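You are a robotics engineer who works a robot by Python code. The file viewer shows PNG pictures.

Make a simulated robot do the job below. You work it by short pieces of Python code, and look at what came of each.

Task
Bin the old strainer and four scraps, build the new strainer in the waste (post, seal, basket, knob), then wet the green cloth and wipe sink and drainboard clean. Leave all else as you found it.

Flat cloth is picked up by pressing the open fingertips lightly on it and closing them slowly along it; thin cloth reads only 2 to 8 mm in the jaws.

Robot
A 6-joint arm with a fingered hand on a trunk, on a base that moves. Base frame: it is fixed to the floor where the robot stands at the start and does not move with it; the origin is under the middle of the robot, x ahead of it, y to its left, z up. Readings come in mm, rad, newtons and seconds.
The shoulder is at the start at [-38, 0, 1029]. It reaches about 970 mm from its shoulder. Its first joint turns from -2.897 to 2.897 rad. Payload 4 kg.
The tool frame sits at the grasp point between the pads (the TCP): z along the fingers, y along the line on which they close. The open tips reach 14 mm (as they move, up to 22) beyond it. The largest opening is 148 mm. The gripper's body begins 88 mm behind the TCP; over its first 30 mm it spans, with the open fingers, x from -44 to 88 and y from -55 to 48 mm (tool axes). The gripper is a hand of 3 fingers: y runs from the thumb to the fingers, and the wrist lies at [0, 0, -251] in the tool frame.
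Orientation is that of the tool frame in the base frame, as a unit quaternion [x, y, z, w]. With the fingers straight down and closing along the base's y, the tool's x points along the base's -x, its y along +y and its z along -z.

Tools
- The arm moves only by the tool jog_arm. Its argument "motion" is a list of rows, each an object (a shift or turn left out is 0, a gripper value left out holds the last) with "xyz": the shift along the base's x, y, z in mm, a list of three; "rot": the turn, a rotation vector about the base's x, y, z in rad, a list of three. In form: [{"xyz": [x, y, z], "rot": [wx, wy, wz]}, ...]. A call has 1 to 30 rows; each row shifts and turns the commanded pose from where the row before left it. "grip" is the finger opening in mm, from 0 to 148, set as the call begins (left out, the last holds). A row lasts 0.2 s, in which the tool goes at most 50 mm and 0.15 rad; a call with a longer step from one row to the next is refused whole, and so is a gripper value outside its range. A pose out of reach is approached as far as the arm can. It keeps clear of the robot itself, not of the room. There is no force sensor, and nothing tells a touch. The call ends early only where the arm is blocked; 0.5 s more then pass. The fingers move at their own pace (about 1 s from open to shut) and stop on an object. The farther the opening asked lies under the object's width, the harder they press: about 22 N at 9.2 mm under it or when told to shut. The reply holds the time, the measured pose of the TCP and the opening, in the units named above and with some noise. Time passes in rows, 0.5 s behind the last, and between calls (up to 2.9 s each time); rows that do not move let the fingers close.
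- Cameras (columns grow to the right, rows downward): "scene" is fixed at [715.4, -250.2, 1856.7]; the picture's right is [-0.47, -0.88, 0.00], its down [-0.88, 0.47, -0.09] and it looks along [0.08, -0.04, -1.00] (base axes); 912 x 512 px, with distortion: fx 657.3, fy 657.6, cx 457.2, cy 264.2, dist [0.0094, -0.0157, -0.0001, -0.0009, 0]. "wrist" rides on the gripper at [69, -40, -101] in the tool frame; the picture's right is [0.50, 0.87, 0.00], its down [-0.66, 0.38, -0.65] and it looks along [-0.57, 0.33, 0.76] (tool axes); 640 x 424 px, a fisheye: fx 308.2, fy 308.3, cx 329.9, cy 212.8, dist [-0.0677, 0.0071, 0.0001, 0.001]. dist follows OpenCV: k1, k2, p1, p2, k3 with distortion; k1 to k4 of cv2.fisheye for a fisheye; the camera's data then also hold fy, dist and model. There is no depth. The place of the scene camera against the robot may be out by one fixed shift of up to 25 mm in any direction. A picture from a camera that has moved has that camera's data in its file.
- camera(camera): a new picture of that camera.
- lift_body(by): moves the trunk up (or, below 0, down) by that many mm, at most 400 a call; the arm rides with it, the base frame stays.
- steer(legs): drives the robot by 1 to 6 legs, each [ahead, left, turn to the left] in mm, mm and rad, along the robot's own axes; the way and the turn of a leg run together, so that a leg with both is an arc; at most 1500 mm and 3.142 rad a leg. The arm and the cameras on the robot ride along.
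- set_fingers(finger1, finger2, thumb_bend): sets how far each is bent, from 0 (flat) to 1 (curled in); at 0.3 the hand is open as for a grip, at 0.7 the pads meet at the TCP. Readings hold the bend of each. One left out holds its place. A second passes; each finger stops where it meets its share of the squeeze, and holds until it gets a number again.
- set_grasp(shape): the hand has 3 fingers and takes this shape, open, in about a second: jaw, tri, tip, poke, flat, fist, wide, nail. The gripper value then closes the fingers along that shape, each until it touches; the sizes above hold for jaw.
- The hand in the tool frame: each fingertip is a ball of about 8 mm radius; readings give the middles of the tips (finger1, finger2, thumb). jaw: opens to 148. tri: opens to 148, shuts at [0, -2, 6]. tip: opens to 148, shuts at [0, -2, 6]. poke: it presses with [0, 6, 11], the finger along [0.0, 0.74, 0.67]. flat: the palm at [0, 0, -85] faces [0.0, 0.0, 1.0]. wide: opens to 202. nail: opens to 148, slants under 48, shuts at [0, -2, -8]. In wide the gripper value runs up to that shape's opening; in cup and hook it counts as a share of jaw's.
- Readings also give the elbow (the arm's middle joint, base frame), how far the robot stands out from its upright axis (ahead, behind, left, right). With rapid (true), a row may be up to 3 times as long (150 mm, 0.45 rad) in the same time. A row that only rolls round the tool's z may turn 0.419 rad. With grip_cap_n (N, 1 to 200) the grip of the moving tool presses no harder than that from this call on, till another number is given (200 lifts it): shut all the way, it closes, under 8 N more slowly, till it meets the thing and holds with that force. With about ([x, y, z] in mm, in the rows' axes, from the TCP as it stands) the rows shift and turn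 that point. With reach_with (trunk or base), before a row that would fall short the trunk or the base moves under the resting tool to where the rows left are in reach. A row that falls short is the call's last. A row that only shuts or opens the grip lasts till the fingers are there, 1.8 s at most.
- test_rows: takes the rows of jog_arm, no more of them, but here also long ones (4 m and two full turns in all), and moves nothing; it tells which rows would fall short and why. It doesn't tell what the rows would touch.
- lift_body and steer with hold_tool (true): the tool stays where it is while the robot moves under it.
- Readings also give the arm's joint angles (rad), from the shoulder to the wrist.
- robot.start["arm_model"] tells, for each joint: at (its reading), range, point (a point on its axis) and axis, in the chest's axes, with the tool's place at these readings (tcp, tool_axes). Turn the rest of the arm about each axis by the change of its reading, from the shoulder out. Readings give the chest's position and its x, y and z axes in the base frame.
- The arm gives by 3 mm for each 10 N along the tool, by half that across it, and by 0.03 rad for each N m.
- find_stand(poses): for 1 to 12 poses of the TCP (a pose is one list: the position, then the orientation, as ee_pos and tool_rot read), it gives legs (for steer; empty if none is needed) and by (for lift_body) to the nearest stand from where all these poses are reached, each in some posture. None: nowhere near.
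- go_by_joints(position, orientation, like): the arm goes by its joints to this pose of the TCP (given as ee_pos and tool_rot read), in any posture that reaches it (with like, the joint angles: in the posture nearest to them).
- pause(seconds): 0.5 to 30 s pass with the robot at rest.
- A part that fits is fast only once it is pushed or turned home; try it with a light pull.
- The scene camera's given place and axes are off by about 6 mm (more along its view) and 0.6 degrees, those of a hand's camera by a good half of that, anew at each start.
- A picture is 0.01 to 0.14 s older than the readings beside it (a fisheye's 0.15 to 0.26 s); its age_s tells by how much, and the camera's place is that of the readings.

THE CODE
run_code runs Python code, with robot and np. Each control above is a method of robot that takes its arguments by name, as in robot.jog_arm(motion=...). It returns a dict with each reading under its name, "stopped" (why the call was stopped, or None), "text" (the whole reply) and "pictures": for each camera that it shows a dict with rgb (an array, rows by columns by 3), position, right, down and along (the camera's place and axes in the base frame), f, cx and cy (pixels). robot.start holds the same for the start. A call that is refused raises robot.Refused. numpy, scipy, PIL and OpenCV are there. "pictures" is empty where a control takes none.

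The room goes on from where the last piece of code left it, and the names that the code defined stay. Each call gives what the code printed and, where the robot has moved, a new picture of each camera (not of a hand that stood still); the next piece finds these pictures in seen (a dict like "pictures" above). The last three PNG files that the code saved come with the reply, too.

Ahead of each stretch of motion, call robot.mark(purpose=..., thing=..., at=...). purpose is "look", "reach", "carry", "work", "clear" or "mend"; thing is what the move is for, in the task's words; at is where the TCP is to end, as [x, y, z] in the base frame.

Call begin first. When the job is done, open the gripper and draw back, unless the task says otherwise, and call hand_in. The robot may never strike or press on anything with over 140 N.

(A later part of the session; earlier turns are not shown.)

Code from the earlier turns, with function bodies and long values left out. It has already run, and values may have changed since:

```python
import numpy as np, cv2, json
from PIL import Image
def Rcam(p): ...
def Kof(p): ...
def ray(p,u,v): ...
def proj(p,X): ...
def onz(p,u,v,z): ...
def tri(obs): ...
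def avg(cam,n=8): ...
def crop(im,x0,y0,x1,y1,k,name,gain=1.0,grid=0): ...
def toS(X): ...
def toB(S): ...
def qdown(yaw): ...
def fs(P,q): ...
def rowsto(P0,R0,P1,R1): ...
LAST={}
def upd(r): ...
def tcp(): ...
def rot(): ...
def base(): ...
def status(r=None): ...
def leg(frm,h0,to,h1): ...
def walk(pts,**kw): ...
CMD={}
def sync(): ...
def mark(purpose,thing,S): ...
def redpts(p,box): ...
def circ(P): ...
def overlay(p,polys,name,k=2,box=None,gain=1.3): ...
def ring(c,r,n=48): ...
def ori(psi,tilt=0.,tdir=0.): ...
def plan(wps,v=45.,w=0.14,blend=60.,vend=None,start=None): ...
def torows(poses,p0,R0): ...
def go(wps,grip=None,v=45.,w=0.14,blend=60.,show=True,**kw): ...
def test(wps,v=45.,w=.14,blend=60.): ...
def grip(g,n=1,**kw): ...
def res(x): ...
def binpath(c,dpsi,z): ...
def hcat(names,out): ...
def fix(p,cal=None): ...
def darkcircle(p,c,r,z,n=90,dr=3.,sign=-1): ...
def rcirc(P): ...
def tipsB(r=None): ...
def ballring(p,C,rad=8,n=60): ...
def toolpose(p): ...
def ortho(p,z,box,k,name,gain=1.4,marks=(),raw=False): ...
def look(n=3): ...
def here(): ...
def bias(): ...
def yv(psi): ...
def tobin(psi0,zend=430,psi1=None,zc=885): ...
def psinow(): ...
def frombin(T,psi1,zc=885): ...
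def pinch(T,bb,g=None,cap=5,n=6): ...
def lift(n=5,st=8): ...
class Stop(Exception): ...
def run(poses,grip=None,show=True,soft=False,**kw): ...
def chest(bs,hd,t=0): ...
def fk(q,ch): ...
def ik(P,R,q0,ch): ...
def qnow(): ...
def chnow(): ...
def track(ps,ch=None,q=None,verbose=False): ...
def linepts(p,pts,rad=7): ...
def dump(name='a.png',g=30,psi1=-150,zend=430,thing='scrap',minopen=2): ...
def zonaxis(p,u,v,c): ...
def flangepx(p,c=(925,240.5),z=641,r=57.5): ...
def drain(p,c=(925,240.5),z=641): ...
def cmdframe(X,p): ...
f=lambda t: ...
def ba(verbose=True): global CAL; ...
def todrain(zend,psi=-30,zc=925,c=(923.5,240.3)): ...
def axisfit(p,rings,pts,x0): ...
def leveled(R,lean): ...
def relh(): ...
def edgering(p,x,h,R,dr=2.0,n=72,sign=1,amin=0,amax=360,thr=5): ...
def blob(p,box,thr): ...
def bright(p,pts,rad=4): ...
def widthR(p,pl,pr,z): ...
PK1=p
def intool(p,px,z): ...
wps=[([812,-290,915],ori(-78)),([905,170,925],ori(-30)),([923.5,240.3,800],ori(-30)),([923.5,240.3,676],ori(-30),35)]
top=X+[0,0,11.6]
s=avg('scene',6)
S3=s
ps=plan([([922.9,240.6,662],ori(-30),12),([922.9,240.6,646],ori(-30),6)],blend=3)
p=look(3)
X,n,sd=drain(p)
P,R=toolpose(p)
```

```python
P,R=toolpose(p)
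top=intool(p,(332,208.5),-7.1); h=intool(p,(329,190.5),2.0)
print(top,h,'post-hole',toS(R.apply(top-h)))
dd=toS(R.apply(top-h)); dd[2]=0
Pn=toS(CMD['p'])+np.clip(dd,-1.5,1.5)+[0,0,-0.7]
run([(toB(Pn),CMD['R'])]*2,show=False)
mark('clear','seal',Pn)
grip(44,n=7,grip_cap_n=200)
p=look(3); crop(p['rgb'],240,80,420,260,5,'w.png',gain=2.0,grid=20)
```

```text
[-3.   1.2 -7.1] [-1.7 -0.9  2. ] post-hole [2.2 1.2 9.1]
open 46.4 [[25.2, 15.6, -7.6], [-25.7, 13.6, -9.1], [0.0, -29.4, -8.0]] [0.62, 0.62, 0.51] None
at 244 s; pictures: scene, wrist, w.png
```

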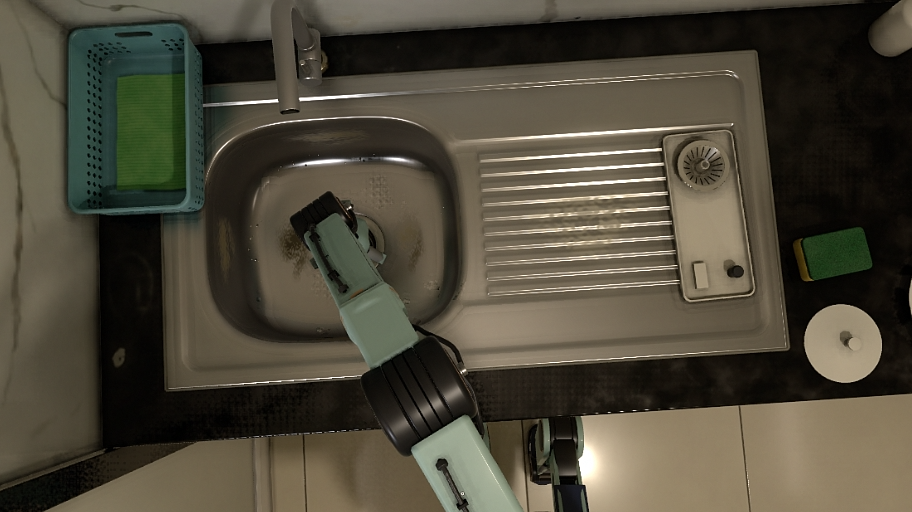

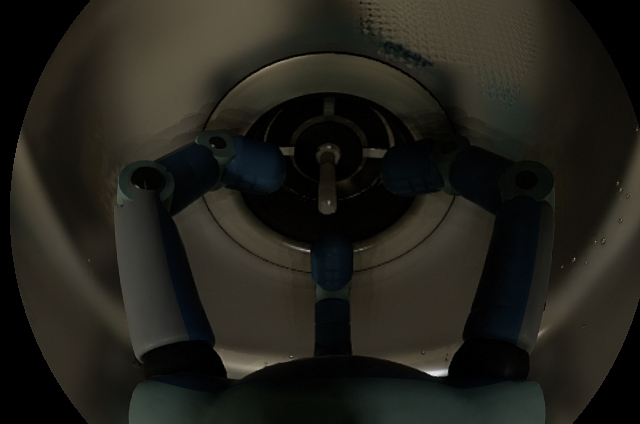

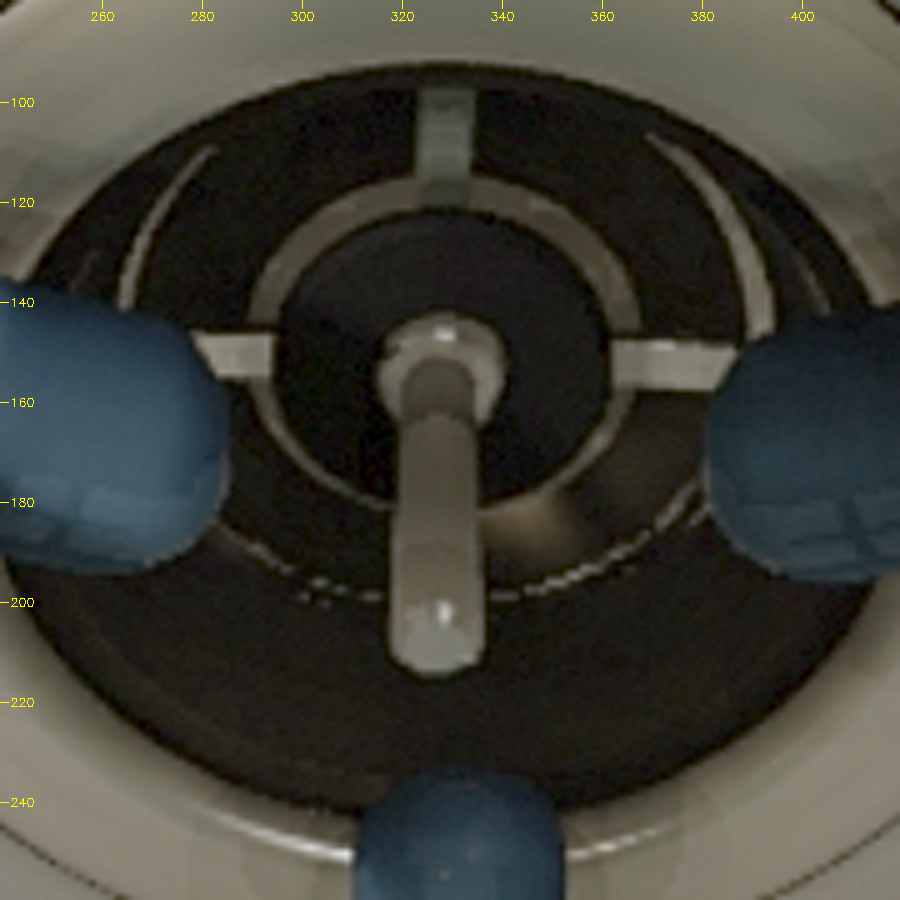

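```python
X,n,sd=drain(p); P,R=toolpose(p); print('drain',X,cmdframe(X,p),n,sd,'rel',toS(P)-X)
for dz in (-34,-32,-30,-28,-26,-24): 
    r,c=widthR(p,(294.3,151),(362,151),X[2]+dz); print(dz,round(r,1),c-X)
print('seal R in hand', np.linalg.norm(intool(PK1,(290.5,191),2)-intool(PK1,(367.8,191),2))/2)
top=toS(onz(fix(p),327,208,X[2]+11.6)); print('post top',top-X)
PSEAL=p
# basket & knob from the scene
s=S3
for z in (848,853): 
    print(z,'basket',widthR(s,(677.3,165),(729.5,164),z),widthR(s,(703.5,139.5),(704,190.5),z),'sleeve',toS(onz(fix(s),704.8,163.8,z)),'knob',toS(onz(fix(s),737.3,271,z)))
ortho(PK1,853,(780,850,-400,-330),10,'o.png',gain=1.6)
```

```text
drain [924.2 239.2 641.3] [925.3 239.7 641.6] 136 0.13976464281301315 rel [-0.9  2.1  3.7]
-34 17.5 [  0.8  -0.1 -34. ]
-32 17.3 [ -0.3  -0.1 -32. ]
-30 17.0 [ -1.4  -0.1 -30. ]
-28 16.8 [ -2.5  -0.1 -28. ]
-26 16.5 [ -3.6  -0.1 -26. ]
-24 16.3 [ -4.7  -0.  -24. ]
seal R in hand 16.28978599032611
post top [ 1.3 -0.3 11.6]
848 basket (np.float64(40.3959245161294), array([ 987.4, -335.3,  848. ])) (np.float64(40.002031449098034), array([ 986.7, -335.7,  848. ])) sleeve [ 988.3 -337.5  848. ] knob [ 820.1 -370.2  848. ]
853 basket (np.float64(40.1923758895176), array([ 986.2, -333.2,  853. ])) (np.float64(39.80046758688486), array([ 985.6, -333.7,  853. ])) sleeve [ 987.2 -335.5  853. ] knob [ 819.8 -368.   853. ]
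at 244 s; pictures: o.png
```

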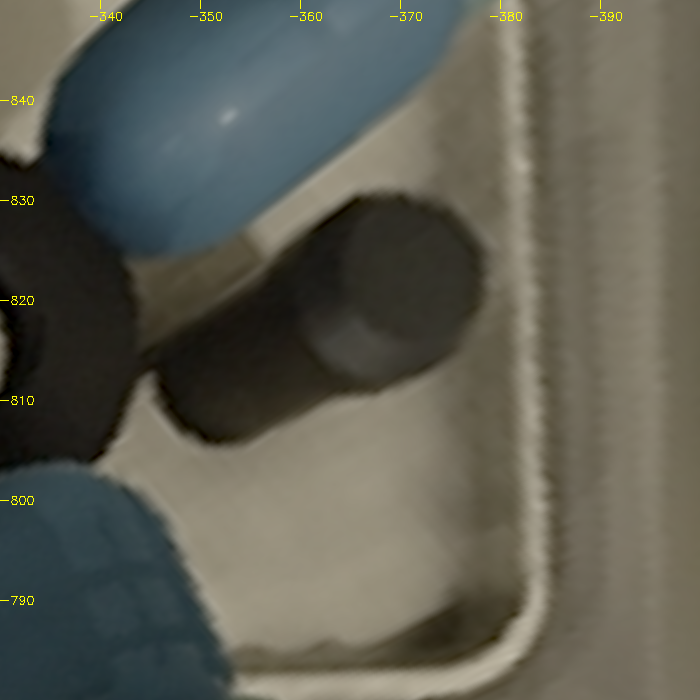

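```python
c=toS(CMD['p'])
wps=[([c[0],c[1],790],ori(-30)),([915,150,915],ori(-30)),([986,-334,915],ori(-30))]
ps=plan(wps); track(ps,verbose=True)
mark('reach','basket',[986,-334,915])
run(ps)
upd(robot.set_grasp(shape='jaw'))
p=look(3); PB1=p
ortho(p,852,(930,1040,-390,-280),8,'o.png',gain=1.3)
crop(p['rgb'],230,30,430,200,5,'w.png',gain=1.3,grid=20)
```

```text
rows 19 err 0.0 margin [2.38, 1.04, 0.69, 2.74, 0.62, 1.5] maxstep [0.08, 0.09, 0.17, 0.02, 0.08, 0.09] end [0.45, 0.85, 0.73, 0.08, 1.39, -1.5]
t 248.5 stop None tcpS [ 987.  -334.9  915.1] psi -29.8 zaxis [   -2.     0. -1000.] open 46.7 baseS [399.3 -50.2] h 0.1 q [0.452, 0.857, 0.0, 0.719, 0.082, 1.4, -1.508]
   err [ 1.  -0.9  0.1] rows 19
at 249 s; pictures: scene, wrist, o.png, w.png
```

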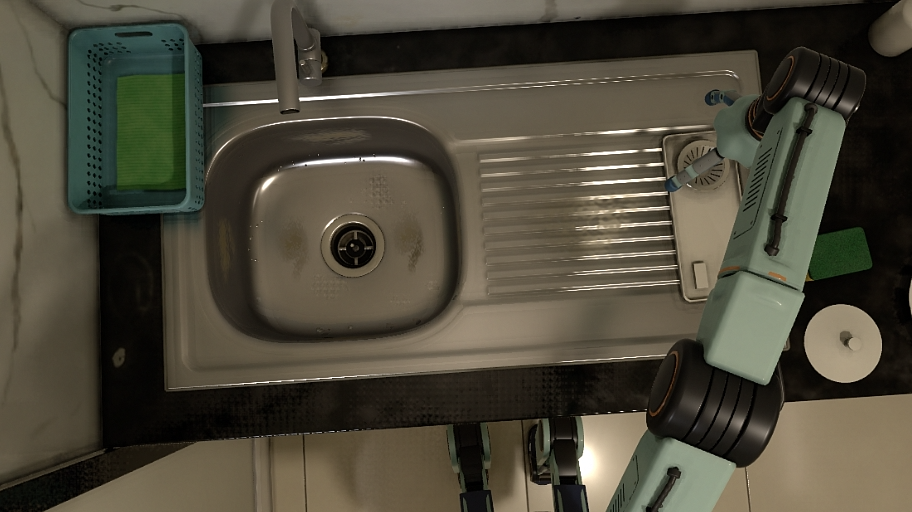

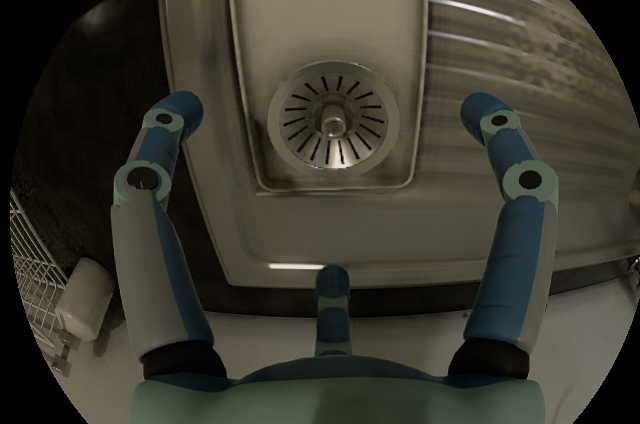

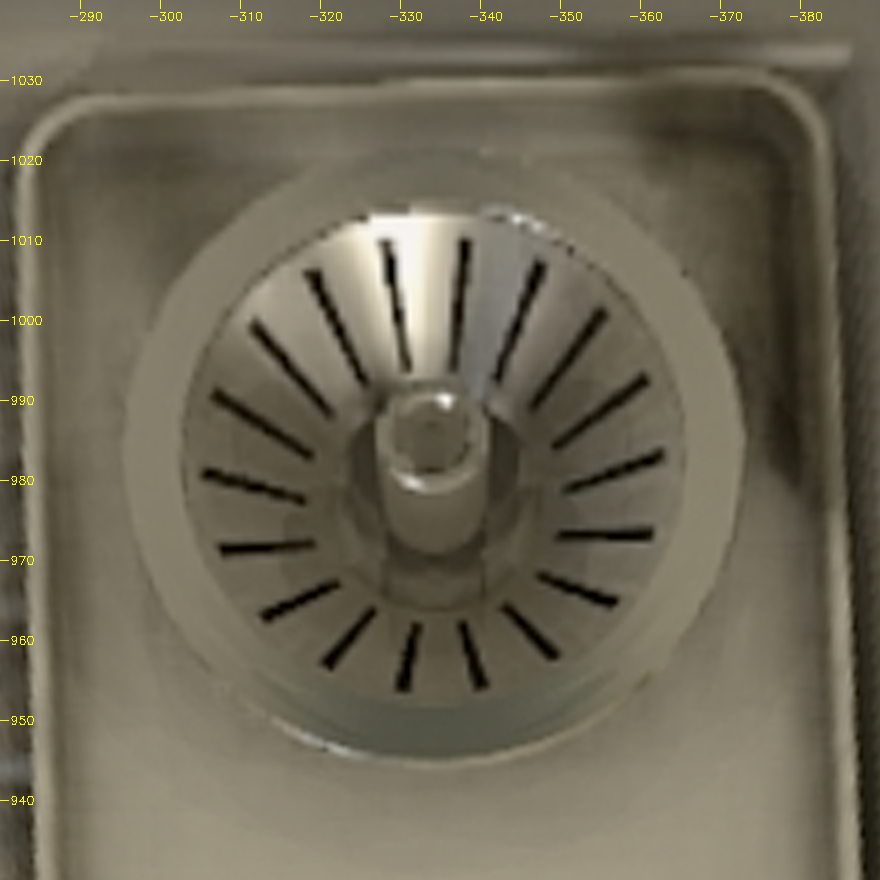

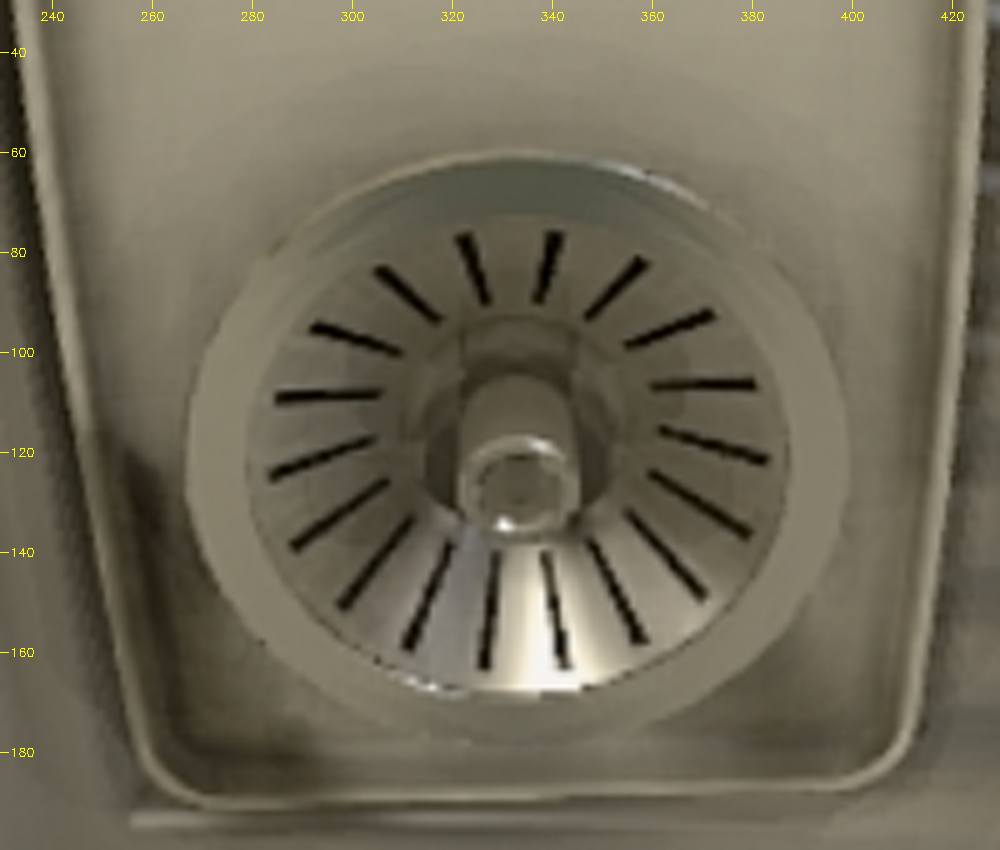

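```python
def edgepx(p,c,z,r0,r1,sign,n=72,thr=0,ks=0.15):
    "strongest radial edge between r0 and r1 round c on plane z"
    F=fix(p); g=p['rgb'].astype(np.float32).mean(2); out=[]
    from scipy.ndimage import map_coordinates,gaussian_filter1d
    rs=np.arange(r0,r1,ks)
    for a in np.linspace(0,2*np.pi,n,endpoint=False):
        uv=proj(F,toB(np.c_[c[0]+rs*np.cos(a),c[1]+rs*np.sin(a),np.full(len(rs),z)]))
        v=map_coordinates(g,[uv[:,1],uv[:,0]],order=3); d=gaussian_filter1d(v,2,order=1)*sign
        if sign==0: d=np.abs(gaussian_filter1d(v,2,order=1))
        i=np.argmax(d)
        if 2<i<len(rs)-3 and d[i]>thr: out.append(uv[i])
    return np.array(out)
px=edgepx(p,(983,-334.2),852,36.5,41,0,thr=.4)
F=fix(p);o=toS(F['position']); cc,rr,sd=rcirc(toS([onz(F,*q,852) for q in px])); X=o+(np.r_[cc,852]-o)*40/rr
print(len(px),cc,rr,sd,X,cmdframe(X,p),o)
BK=cmdframe(X,p)
mark('reach','basket',[BK[0],BK[1],872])
ps=plan([([BK[0],BK[1],872],ori(-30),12)])
run(ps+[ps[-1]]*2,grip=24,grip_cap_n=200)
p=look(3); PB2=p
print(LAST['fingertips'])
crop(p['rgb'],230,70,430,260,5,'w.png',gain=1.3,grid=20)
```

```text
72 [ 983.5 -334.1] 38.52802957534403 0.1540943420302129 [ 986.3 -334.1  845.8] [ 986.1 -333.4  847.5] [ 910.6 -336.  1015. ]
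t 251.3 stop None tcpS [ 985.2 -334.3  871.7] psi -29.8 zaxis [   -0.    -2. -1000.] open 35.9 baseS [399.3 -50.2] h 0.1 q [0.445, 0.876, 0.0, 0.806, 0.082, 1.292, -1.508]
   err [-0.9 -0.9 -0.3] rows 7
[[18.8, 11.1, 5.6], [-19.4, 10.8, 6.2], [0.3, -30.3, 6.0]]
at 252 s; pictures: scene, wrist, w.png
```

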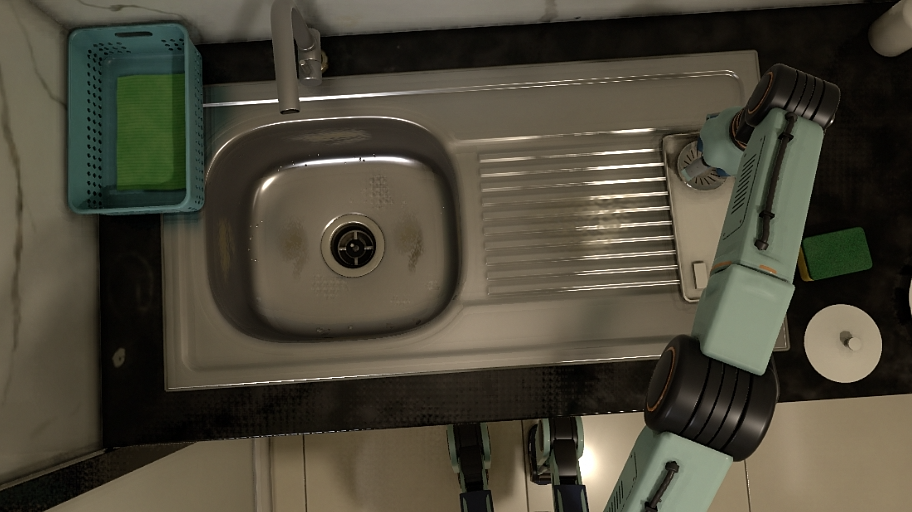

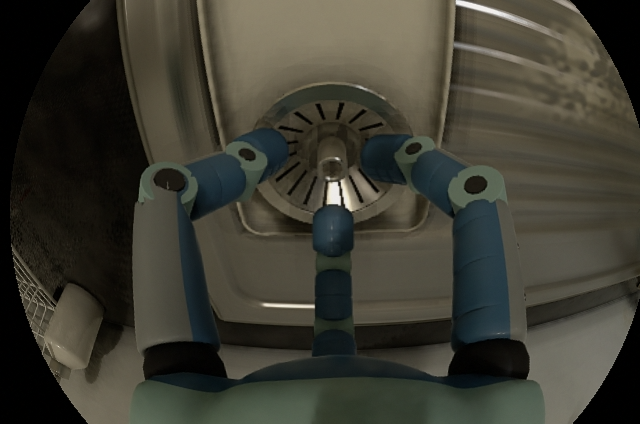

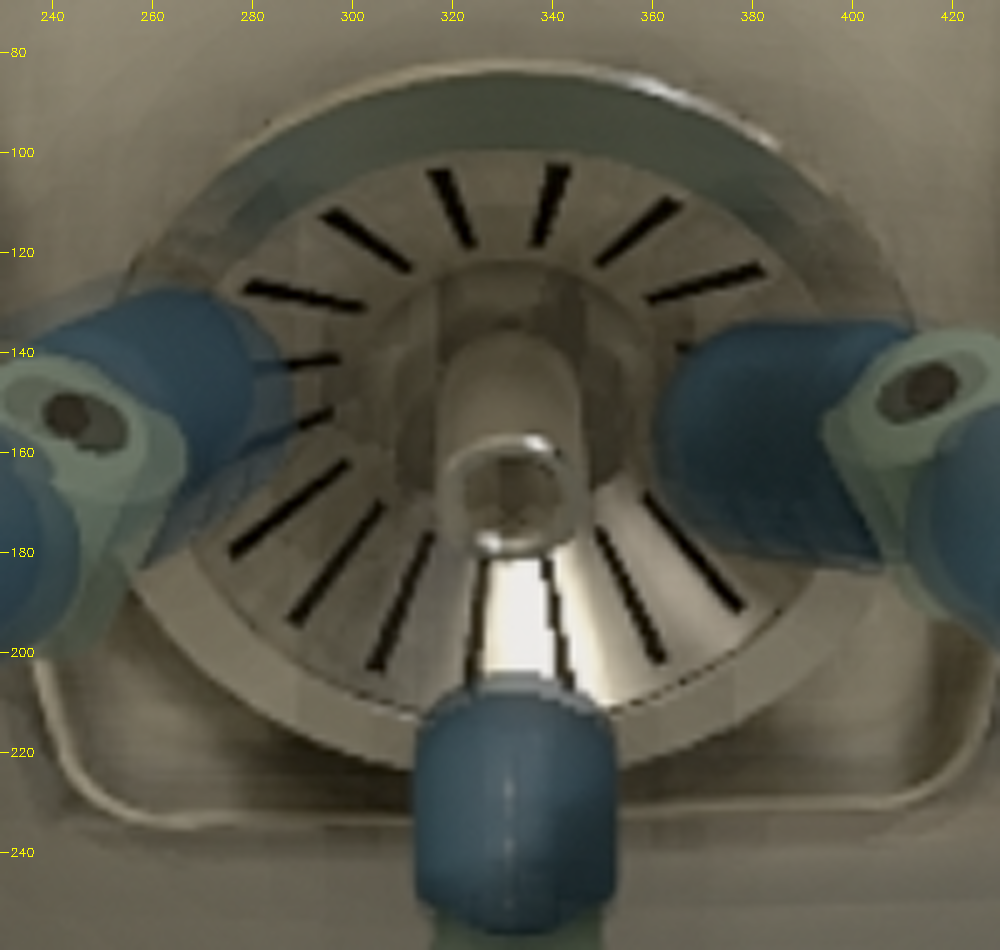

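```python
p=look(3); PB2=p
crop(p['rgb'],230,70,430,260,5,'w.png',gain=1.3,grid=20)
px=edgepx(p,(986,-334),846,37.5,42,0,thr=.4)
F=fix(p);o=toS(F['position']); cc,rr,sd=rcirc(toS([onz(F,*q,846) for q in px])); X=o+(np.r_[cc,846]-o)*40/rr
P,R=toolpose(p)
print(len(px),cc,rr,sd,X,cmdframe(X,p),'tool',toS(P))
for z in (846,848,850,852,854):
    print(z,'top',toS(onz(F,332,168.5,z)),toS(onz(fix(PB1),333.6,127.5,z)),widthR(p,(317,168.5),(347.3,168.5),z)[0])
for z in (830,832,834,836): print(z,'floor',widthR(p,(302,146),(361,146),z))
```

```text
51 [ 987.3 -333.8] 40.42125370352626 0.47252826636212497 [ 986.5 -333.8  847.3] [ 987.3 -334.7  847.4] tool [ 985.3 -332.6  871.9]
846 top [ 990.6 -332.9  846. ] [ 988.2 -333.7  846. ] 7.422626865020958
848 top [ 989.3 -332.9  848. ] [ 987.2 -333.8  848. ] 7.306226901998085
850 top [ 988.  -332.9  850. ] [ 986.3 -333.8  850. ] 7.189826938975126
852 top [ 986.7 -332.9  852. ] [ 985.4 -333.8  852. ] 7.073426975952279
854 top [ 985.5 -332.9  854. ] [ 984.5 -333.9  854. ] 6.957027012929377
830 floor (np.float64(15.575221798117234), array([ 986.4, -333.1,  830. ]))
832 floor (np.float64(15.35820086449421), array([ 985.3, -333.1,  832. ]))
834 floor (np.float64(15.141179930871017), array([ 984.3, -333.1,  834. ]))
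836 floor (np.float64(14.92415899724791), array([ 983.2, -333.1,  836. ]))
at 252 s; pictures: w.png
```

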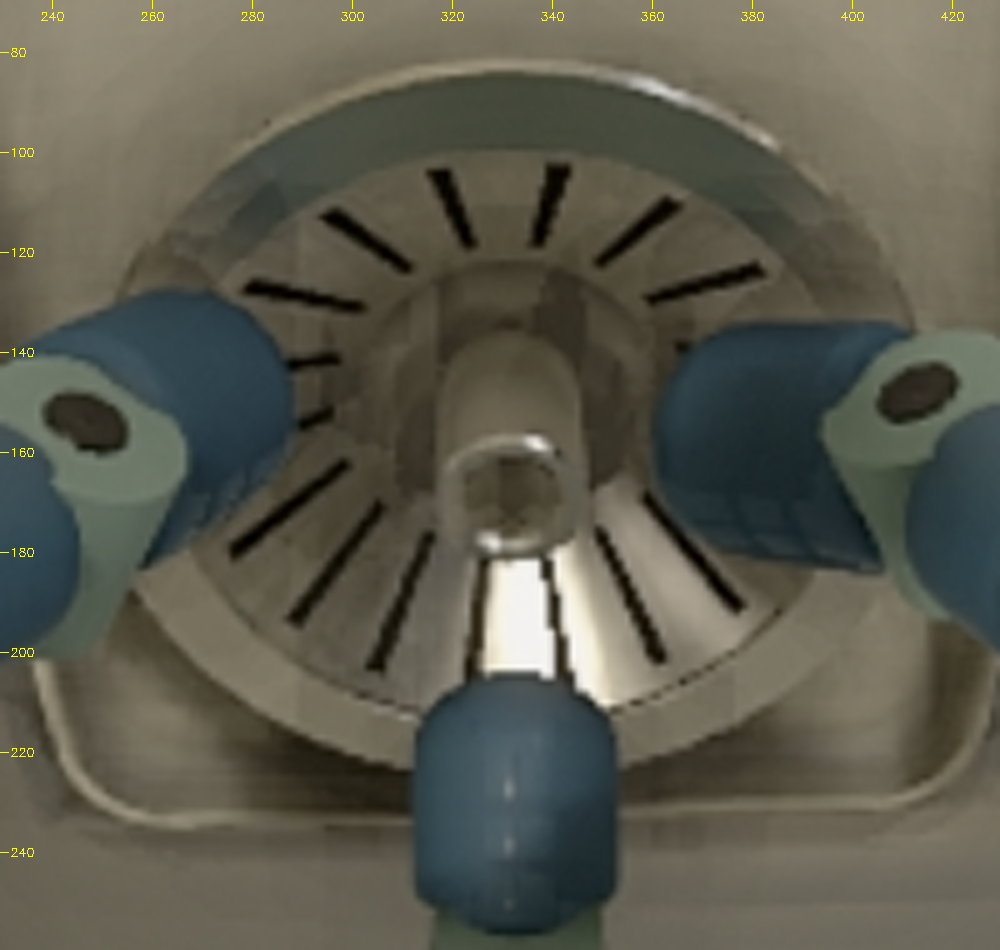

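```python
c=toS(CMD['p'])+[1.1,-0.4,0]
mark('reach','basket',[c[0],c[1],853])
ps=plan([([c[0],c[1],853],ori(-30),6)])
run(ps+[ps[-1]]*1,grip=21)
print(LAST['fingertips'])
p=look(2); crop(p['rgb'],230,90,430,280,5,'w.png',gain=1.3,grid=20)
```

```text
t 253.2 stop None tcpS [ 986.4 -333.4  857. ] psi -29.8 zaxis [    6.    -2. -1000.] open 21.3 baseS [399.3 -50.2] h 0.1 q [0.443, 0.89, 0.0, 0.82, 0.084, 1.258, -1.51]
   err [-0.8  0.4  4. ] rows 6
[[13.7, 8.2, 4.7], [-12.7, 8.5, 3.4], [-0.3, -16.8, 4.8]]
at 253 s; pictures: scene, wrist, w.png
```

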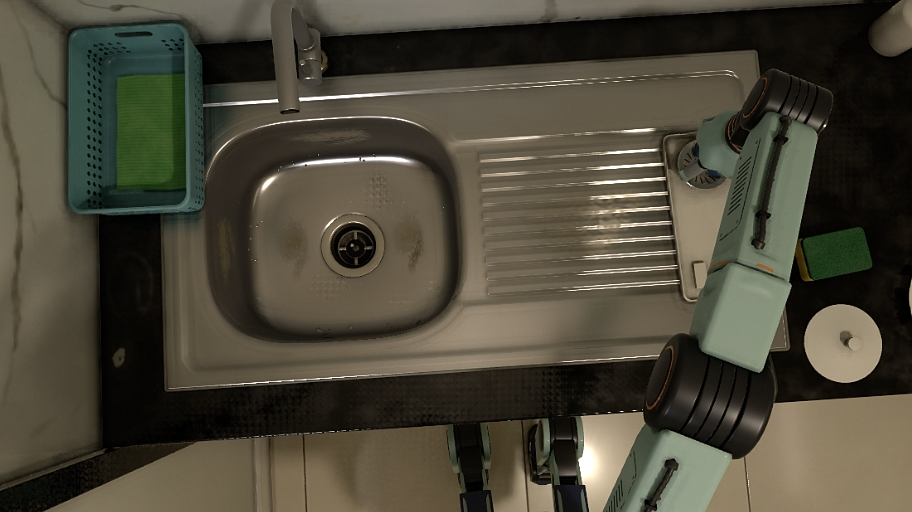

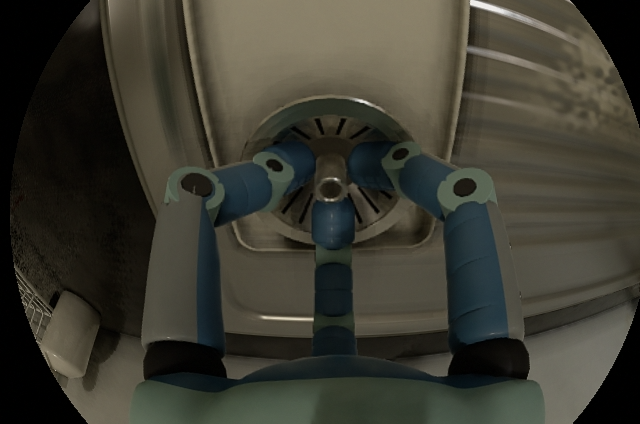

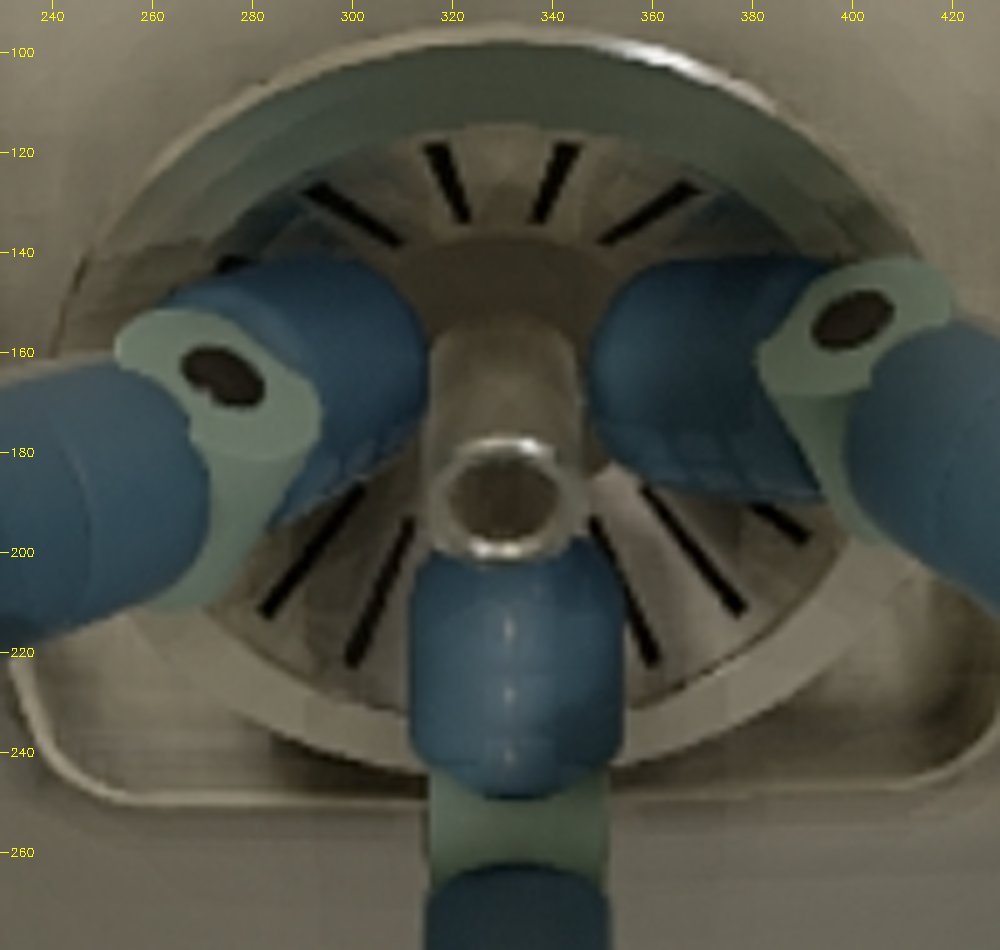

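```python
p=look(3); PB3=p
def rimtool(p,z0,c=(0,0),r0=37.5,r1=42.5):
    P,R=toolpose(p); C=toS(P+R.apply([c[0],c[1],z0]))
    px=edgepx(p,C[:2],C[2],r0,r1,0,thr=.5,n=120)
    F=fix(p);o=toS(F['position']); cc,rr,sd=rcirc(toS([onz(F,*q,C[2]) for q in px])); X=o+(np.r_[cc,C[2]]-o)*40/rr
    return R.inv().apply(toB(X)-P),X,len(px),sd,px
t,X,n,sd,px=rimtool(p,8); print(t,X,n,sd,'tool',toS(toolpose(p)[0]))
for z in (0,2,4,6): print(z,intool(p,(330.3,189.5),z),np.linalg.norm(intool(p,(313.3,189.5),z)-intool(p,(347.2,189.5),z)))
im=np.clip(p['rgb'],0,255).astype(np.uint8).copy()
for q in px: im[int(round(q[1])),int(round(q[0]))]=(255,0,0)
crop(im,230,80,430,270,5,'w.png',gain=1.3,grid=20)
```

```text
[-2.2 -0.1  8.5] [ 989.6 -334.1  848.3] 97 0.4381493552378115 tool [ 987.7 -332.9  856.8]
0 [ 0.3 -1.5  0. ] 13.892430314123422
2 [-1.  -0.7  2. ] 14.16528639092105
4 [-2.2  0.   4. ] 14.438142467718672
6 [-3.5  0.7  6. ] 14.7109985445163
at 253 s; pictures: w.png
```

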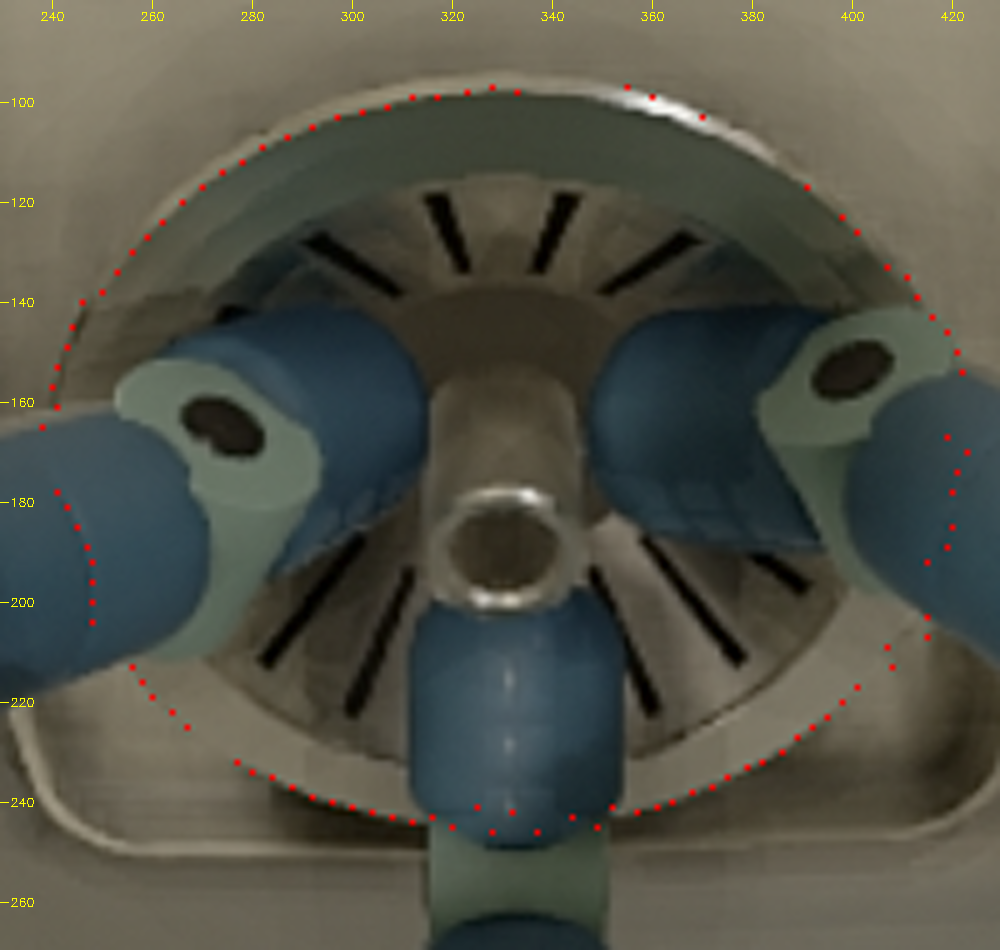

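```python
c=toS(CMD['p'])+[1.0,-0.5,1.0]
run([(toB(c),CMD['R'])]*5,grip=0,grip_cap_n=14)
print(LAST['fingertips'],LAST['bend'])
p=look(2); crop(p['rgb'],230,90,430,280,5,'w.png',gain=1.3,grid=20)
t,X,n,sd,px=rimtool(p,8); print(t,X,n,sd,'tool',toS(toolpose(p)[0]))
```

```text
t 254.7 stop None tcpS [ 987.3 -334.6  855.2] psi -29.9 zaxis [   -2.    -2. -1000.] open 11.5 baseS [399.3 -50.2] h 0.1 q [0.442, 0.902, 0.0, 0.803, 0.08, 1.269, -1.508]
   err [-0.9 -0.3  1.2] rows 5
[[11.3, 7.1, 5.3], [-6.3, 4.1, 5.4], [-0.3, -13.1, 4.7]] [0.68, 0.7, 0.66]
[-1.4  0.6  7.2] [ 988.7 -333.5  846.8] 89 0.21077294625709703 tool [ 987.3 -333.3  853.9]
at 255 s; pictures: scene, wrist, w.png
```

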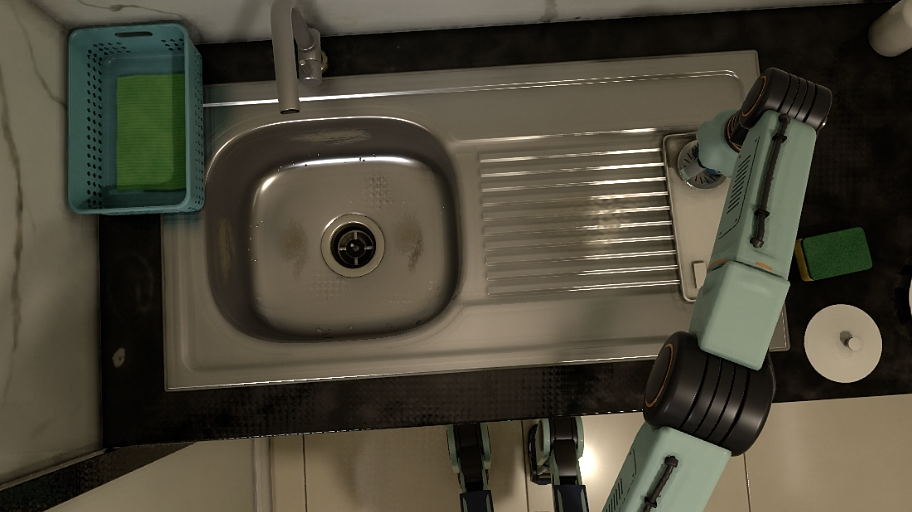

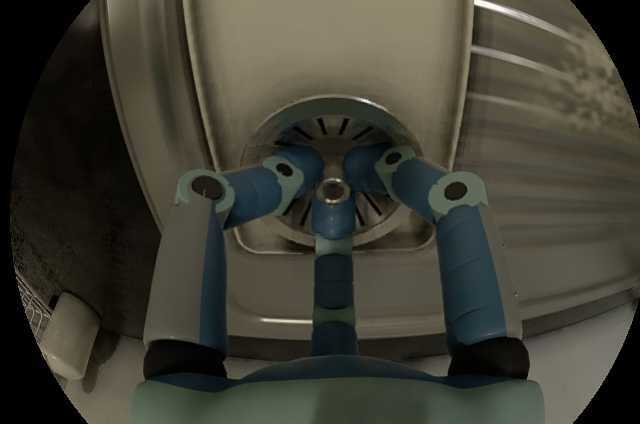

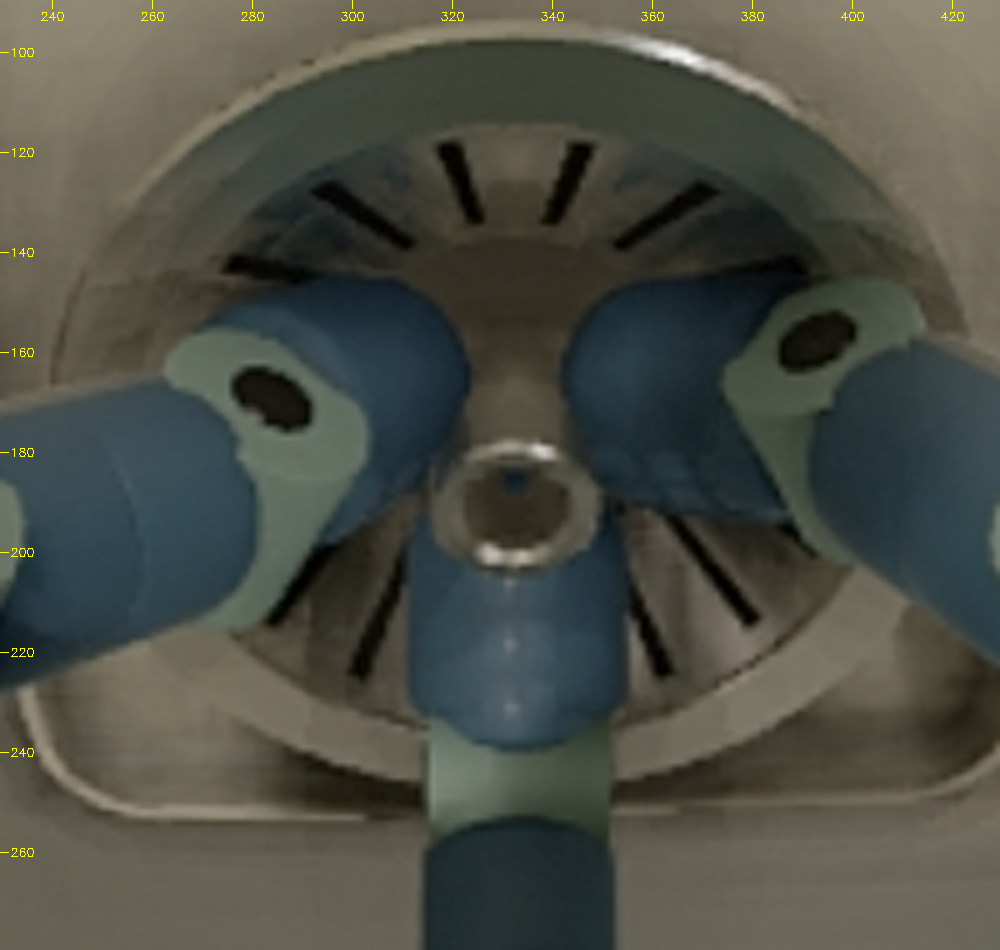

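```python
p=look(3); PB4=p
def drawtips(p,tips,name,box=(230,90,430,280),k=5,fx=True):
    F=fix(p) if fx else p; P,R=toolpose(p)
    x0,y0,x1,y1=box; crop(p['rgb'],x0,y0,x1,y1,k,name,gain=1.3,grid=20); im=np.array(Image.open(name))
    for t in tips:
        C=P+R.apply(t); v=C-F['position']; v/=np.linalg.norm(v); a=np.cross(v,[0,0,1.]);a/=np.linalg.norm(a);b=np.cross(v,a)
        th=np.linspace(0,2*np.pi,40); uv=proj(F,C+8*(np.outer(np.cos(th),a)+np.outer(np.sin(th),b)))
        cv2.polylines(im,[np.round((uv-[x0,y0]+.5)*k).astype(np.int32)],True,(255,255,0),1)
    Image.fromarray(im).save(name)
drawtips(p,LAST['fingertips'],'w.png'); drawtips(p,LAST['fingertips'],'w2.png',fx=False)
P,R=toolpose(p); print(R.inv().apply(fix(p)['position']-P),R.inv().apply(fix(p)['along']),R.inv().apply(p['position']-P),R.inv().apply(p['along']))
```

```text
[  64.9  -38.7 -101.8] [-0.6  0.3  0.8] [  68.7  -40.  -101.1] [-0.6  0.3  0.8]
at 255 s; pictures: w.png, w2.png
```

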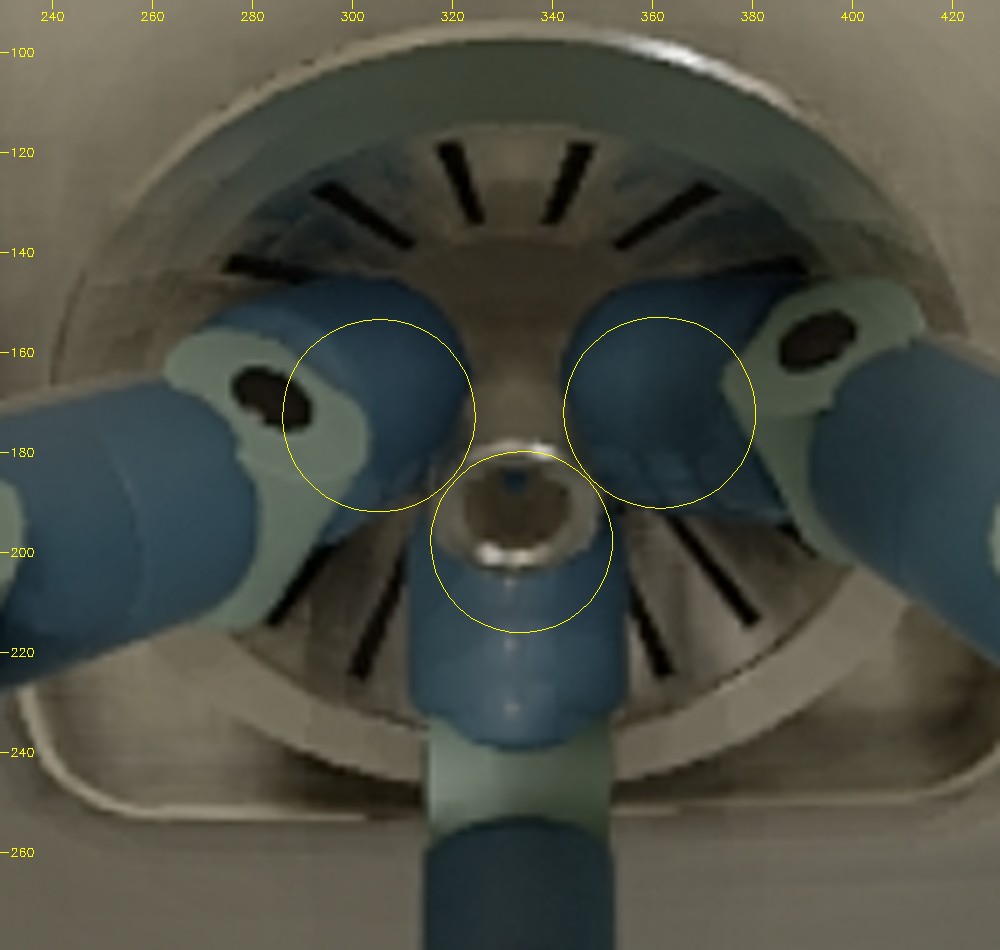

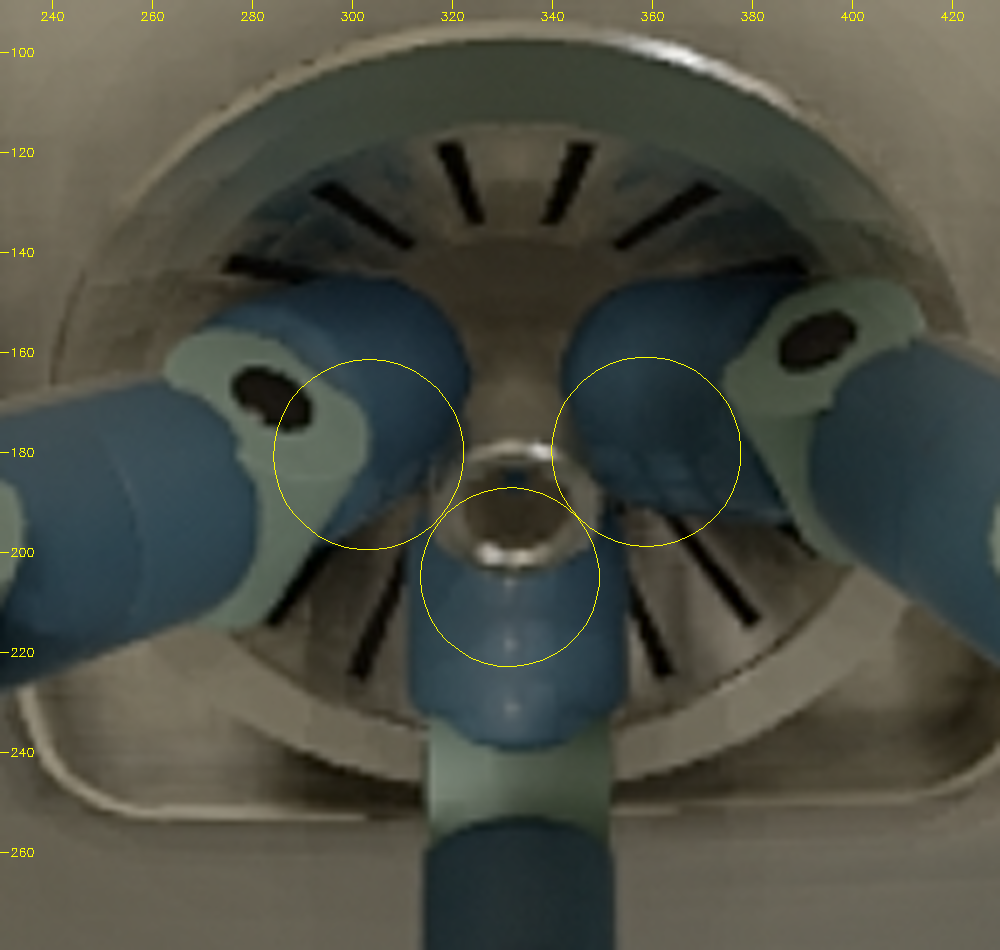

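```python
c=toS(CMD['p'])
mark('carry','basket',c+[0,0,32])
lift(4,8)
p=look(3); PB5=p; crop(p['rgb'],230,80,430,270,5,'w.png',gain=1.3,grid=20)
t,X,n,sd,px=rimtool(p,8); print(t,X,n,sd,'tool',toS(toolpose(p)[0]))
```

```text
lifted 10.8 [[10.1, 6.9, 6.2], [-7.5, 4.2, 5.1], [0.1, -13.8, 5.4]]
[-0.7  0.2  6.5] [ 988.5 -334.7  877.8] 87 0.25251161706067865 tool [ 987.8 -334.6  884.3]
at 256 s; pictures: scene, wrist, w.png
```

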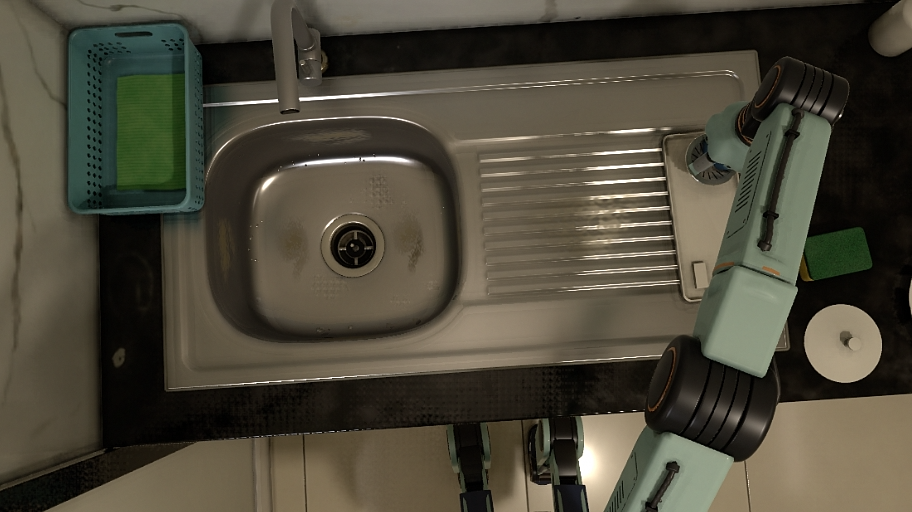

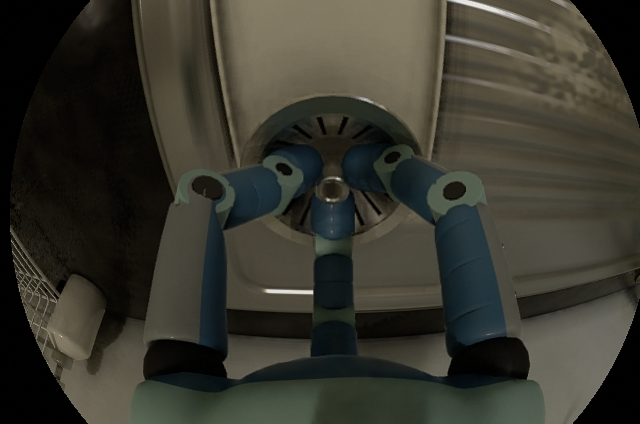

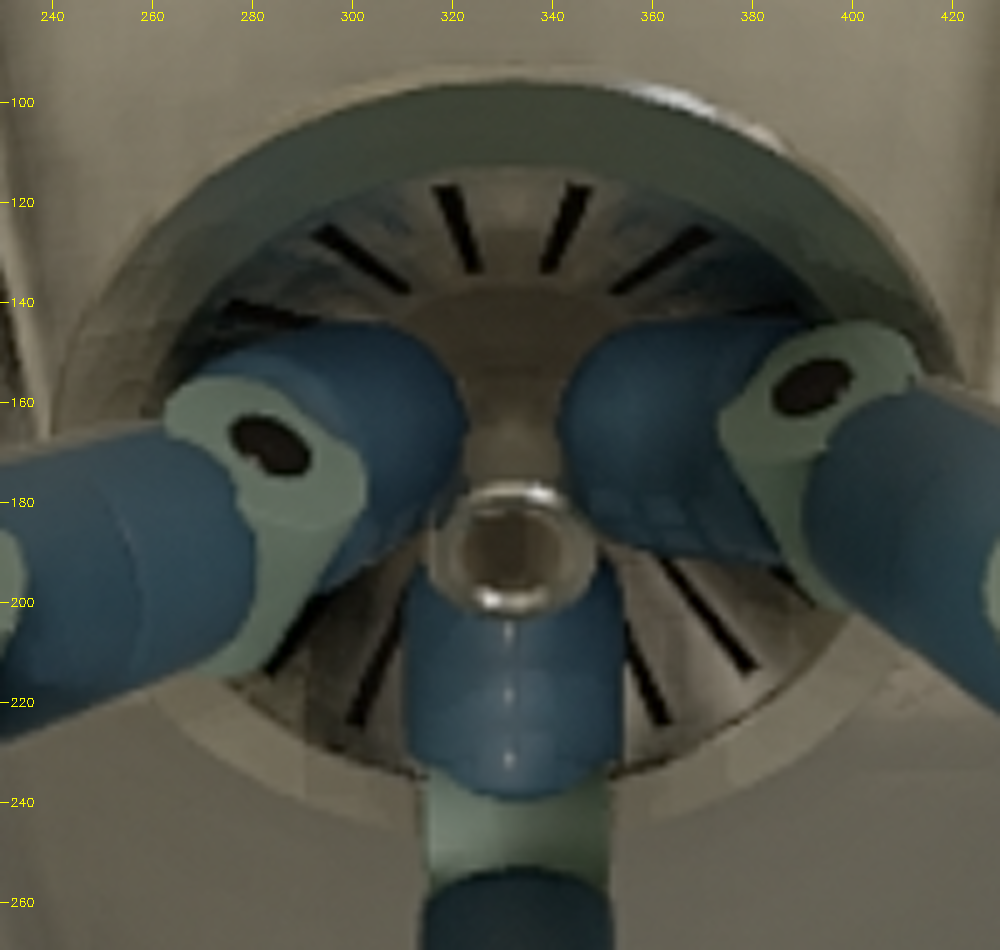

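```python
wps=[([980,-310,925],ori(-30)),([910,160,925],ori(-30)),([924,240,800],ori(-30)),([924,240,692],ori(-30),35)]
ps=plan(wps); track(ps,verbose=True)
mark('carry','basket',[924,240,692])
run(ps+[ps[-1]]*2)
p=look(3); PB6=p; crop(p['rgb'],200,20,470,270,4,'w.png',gain=1.8,grid=20)
t,Xb,n,sd,px=rimtool(p,7); print('rim',t,Xb,n,sd,'tool',toS(toolpose(p)[0]))
X,n,sd=drain(p); print('drain',X,n,sd,cmdframe(X,p),'rim-drain',Xb-X)
```

```text
rows 19 err 0.0 margin [2.38, 1.09, 0.78, 2.75, 0.67, 1.51] maxstep [0.08, 0.1, 0.14, 0.02, 0.07, 0.09] end [-0.47, 0.97, 1.18, -0.12, 0.82, -0.5]
t 260.6 stop None tcpS [921.7 241.5 691.2] psi -29.9 zaxis [   -2.    -2. -1000.] open 10.8 baseS [399.3 -50.2] h 0.1 q [-0.473, 0.965, 0.0, 1.194, -0.117, 0.82, -0.501]
   err [-2.3  1.5 -0.8] rows 21
rim [ 0.4 -0.9  4.6] [921.6 240.7 687.7] 93 0.16884815961492944 tool [922.4 241.3 692.3]
drain [923.6 240.8 642.5] 104 0.09475024933787671 [925.2 239.5 642.2] rim-drain [-2.  -0.1 45.2]
at 261 s; pictures: scene, wrist, w.png
```

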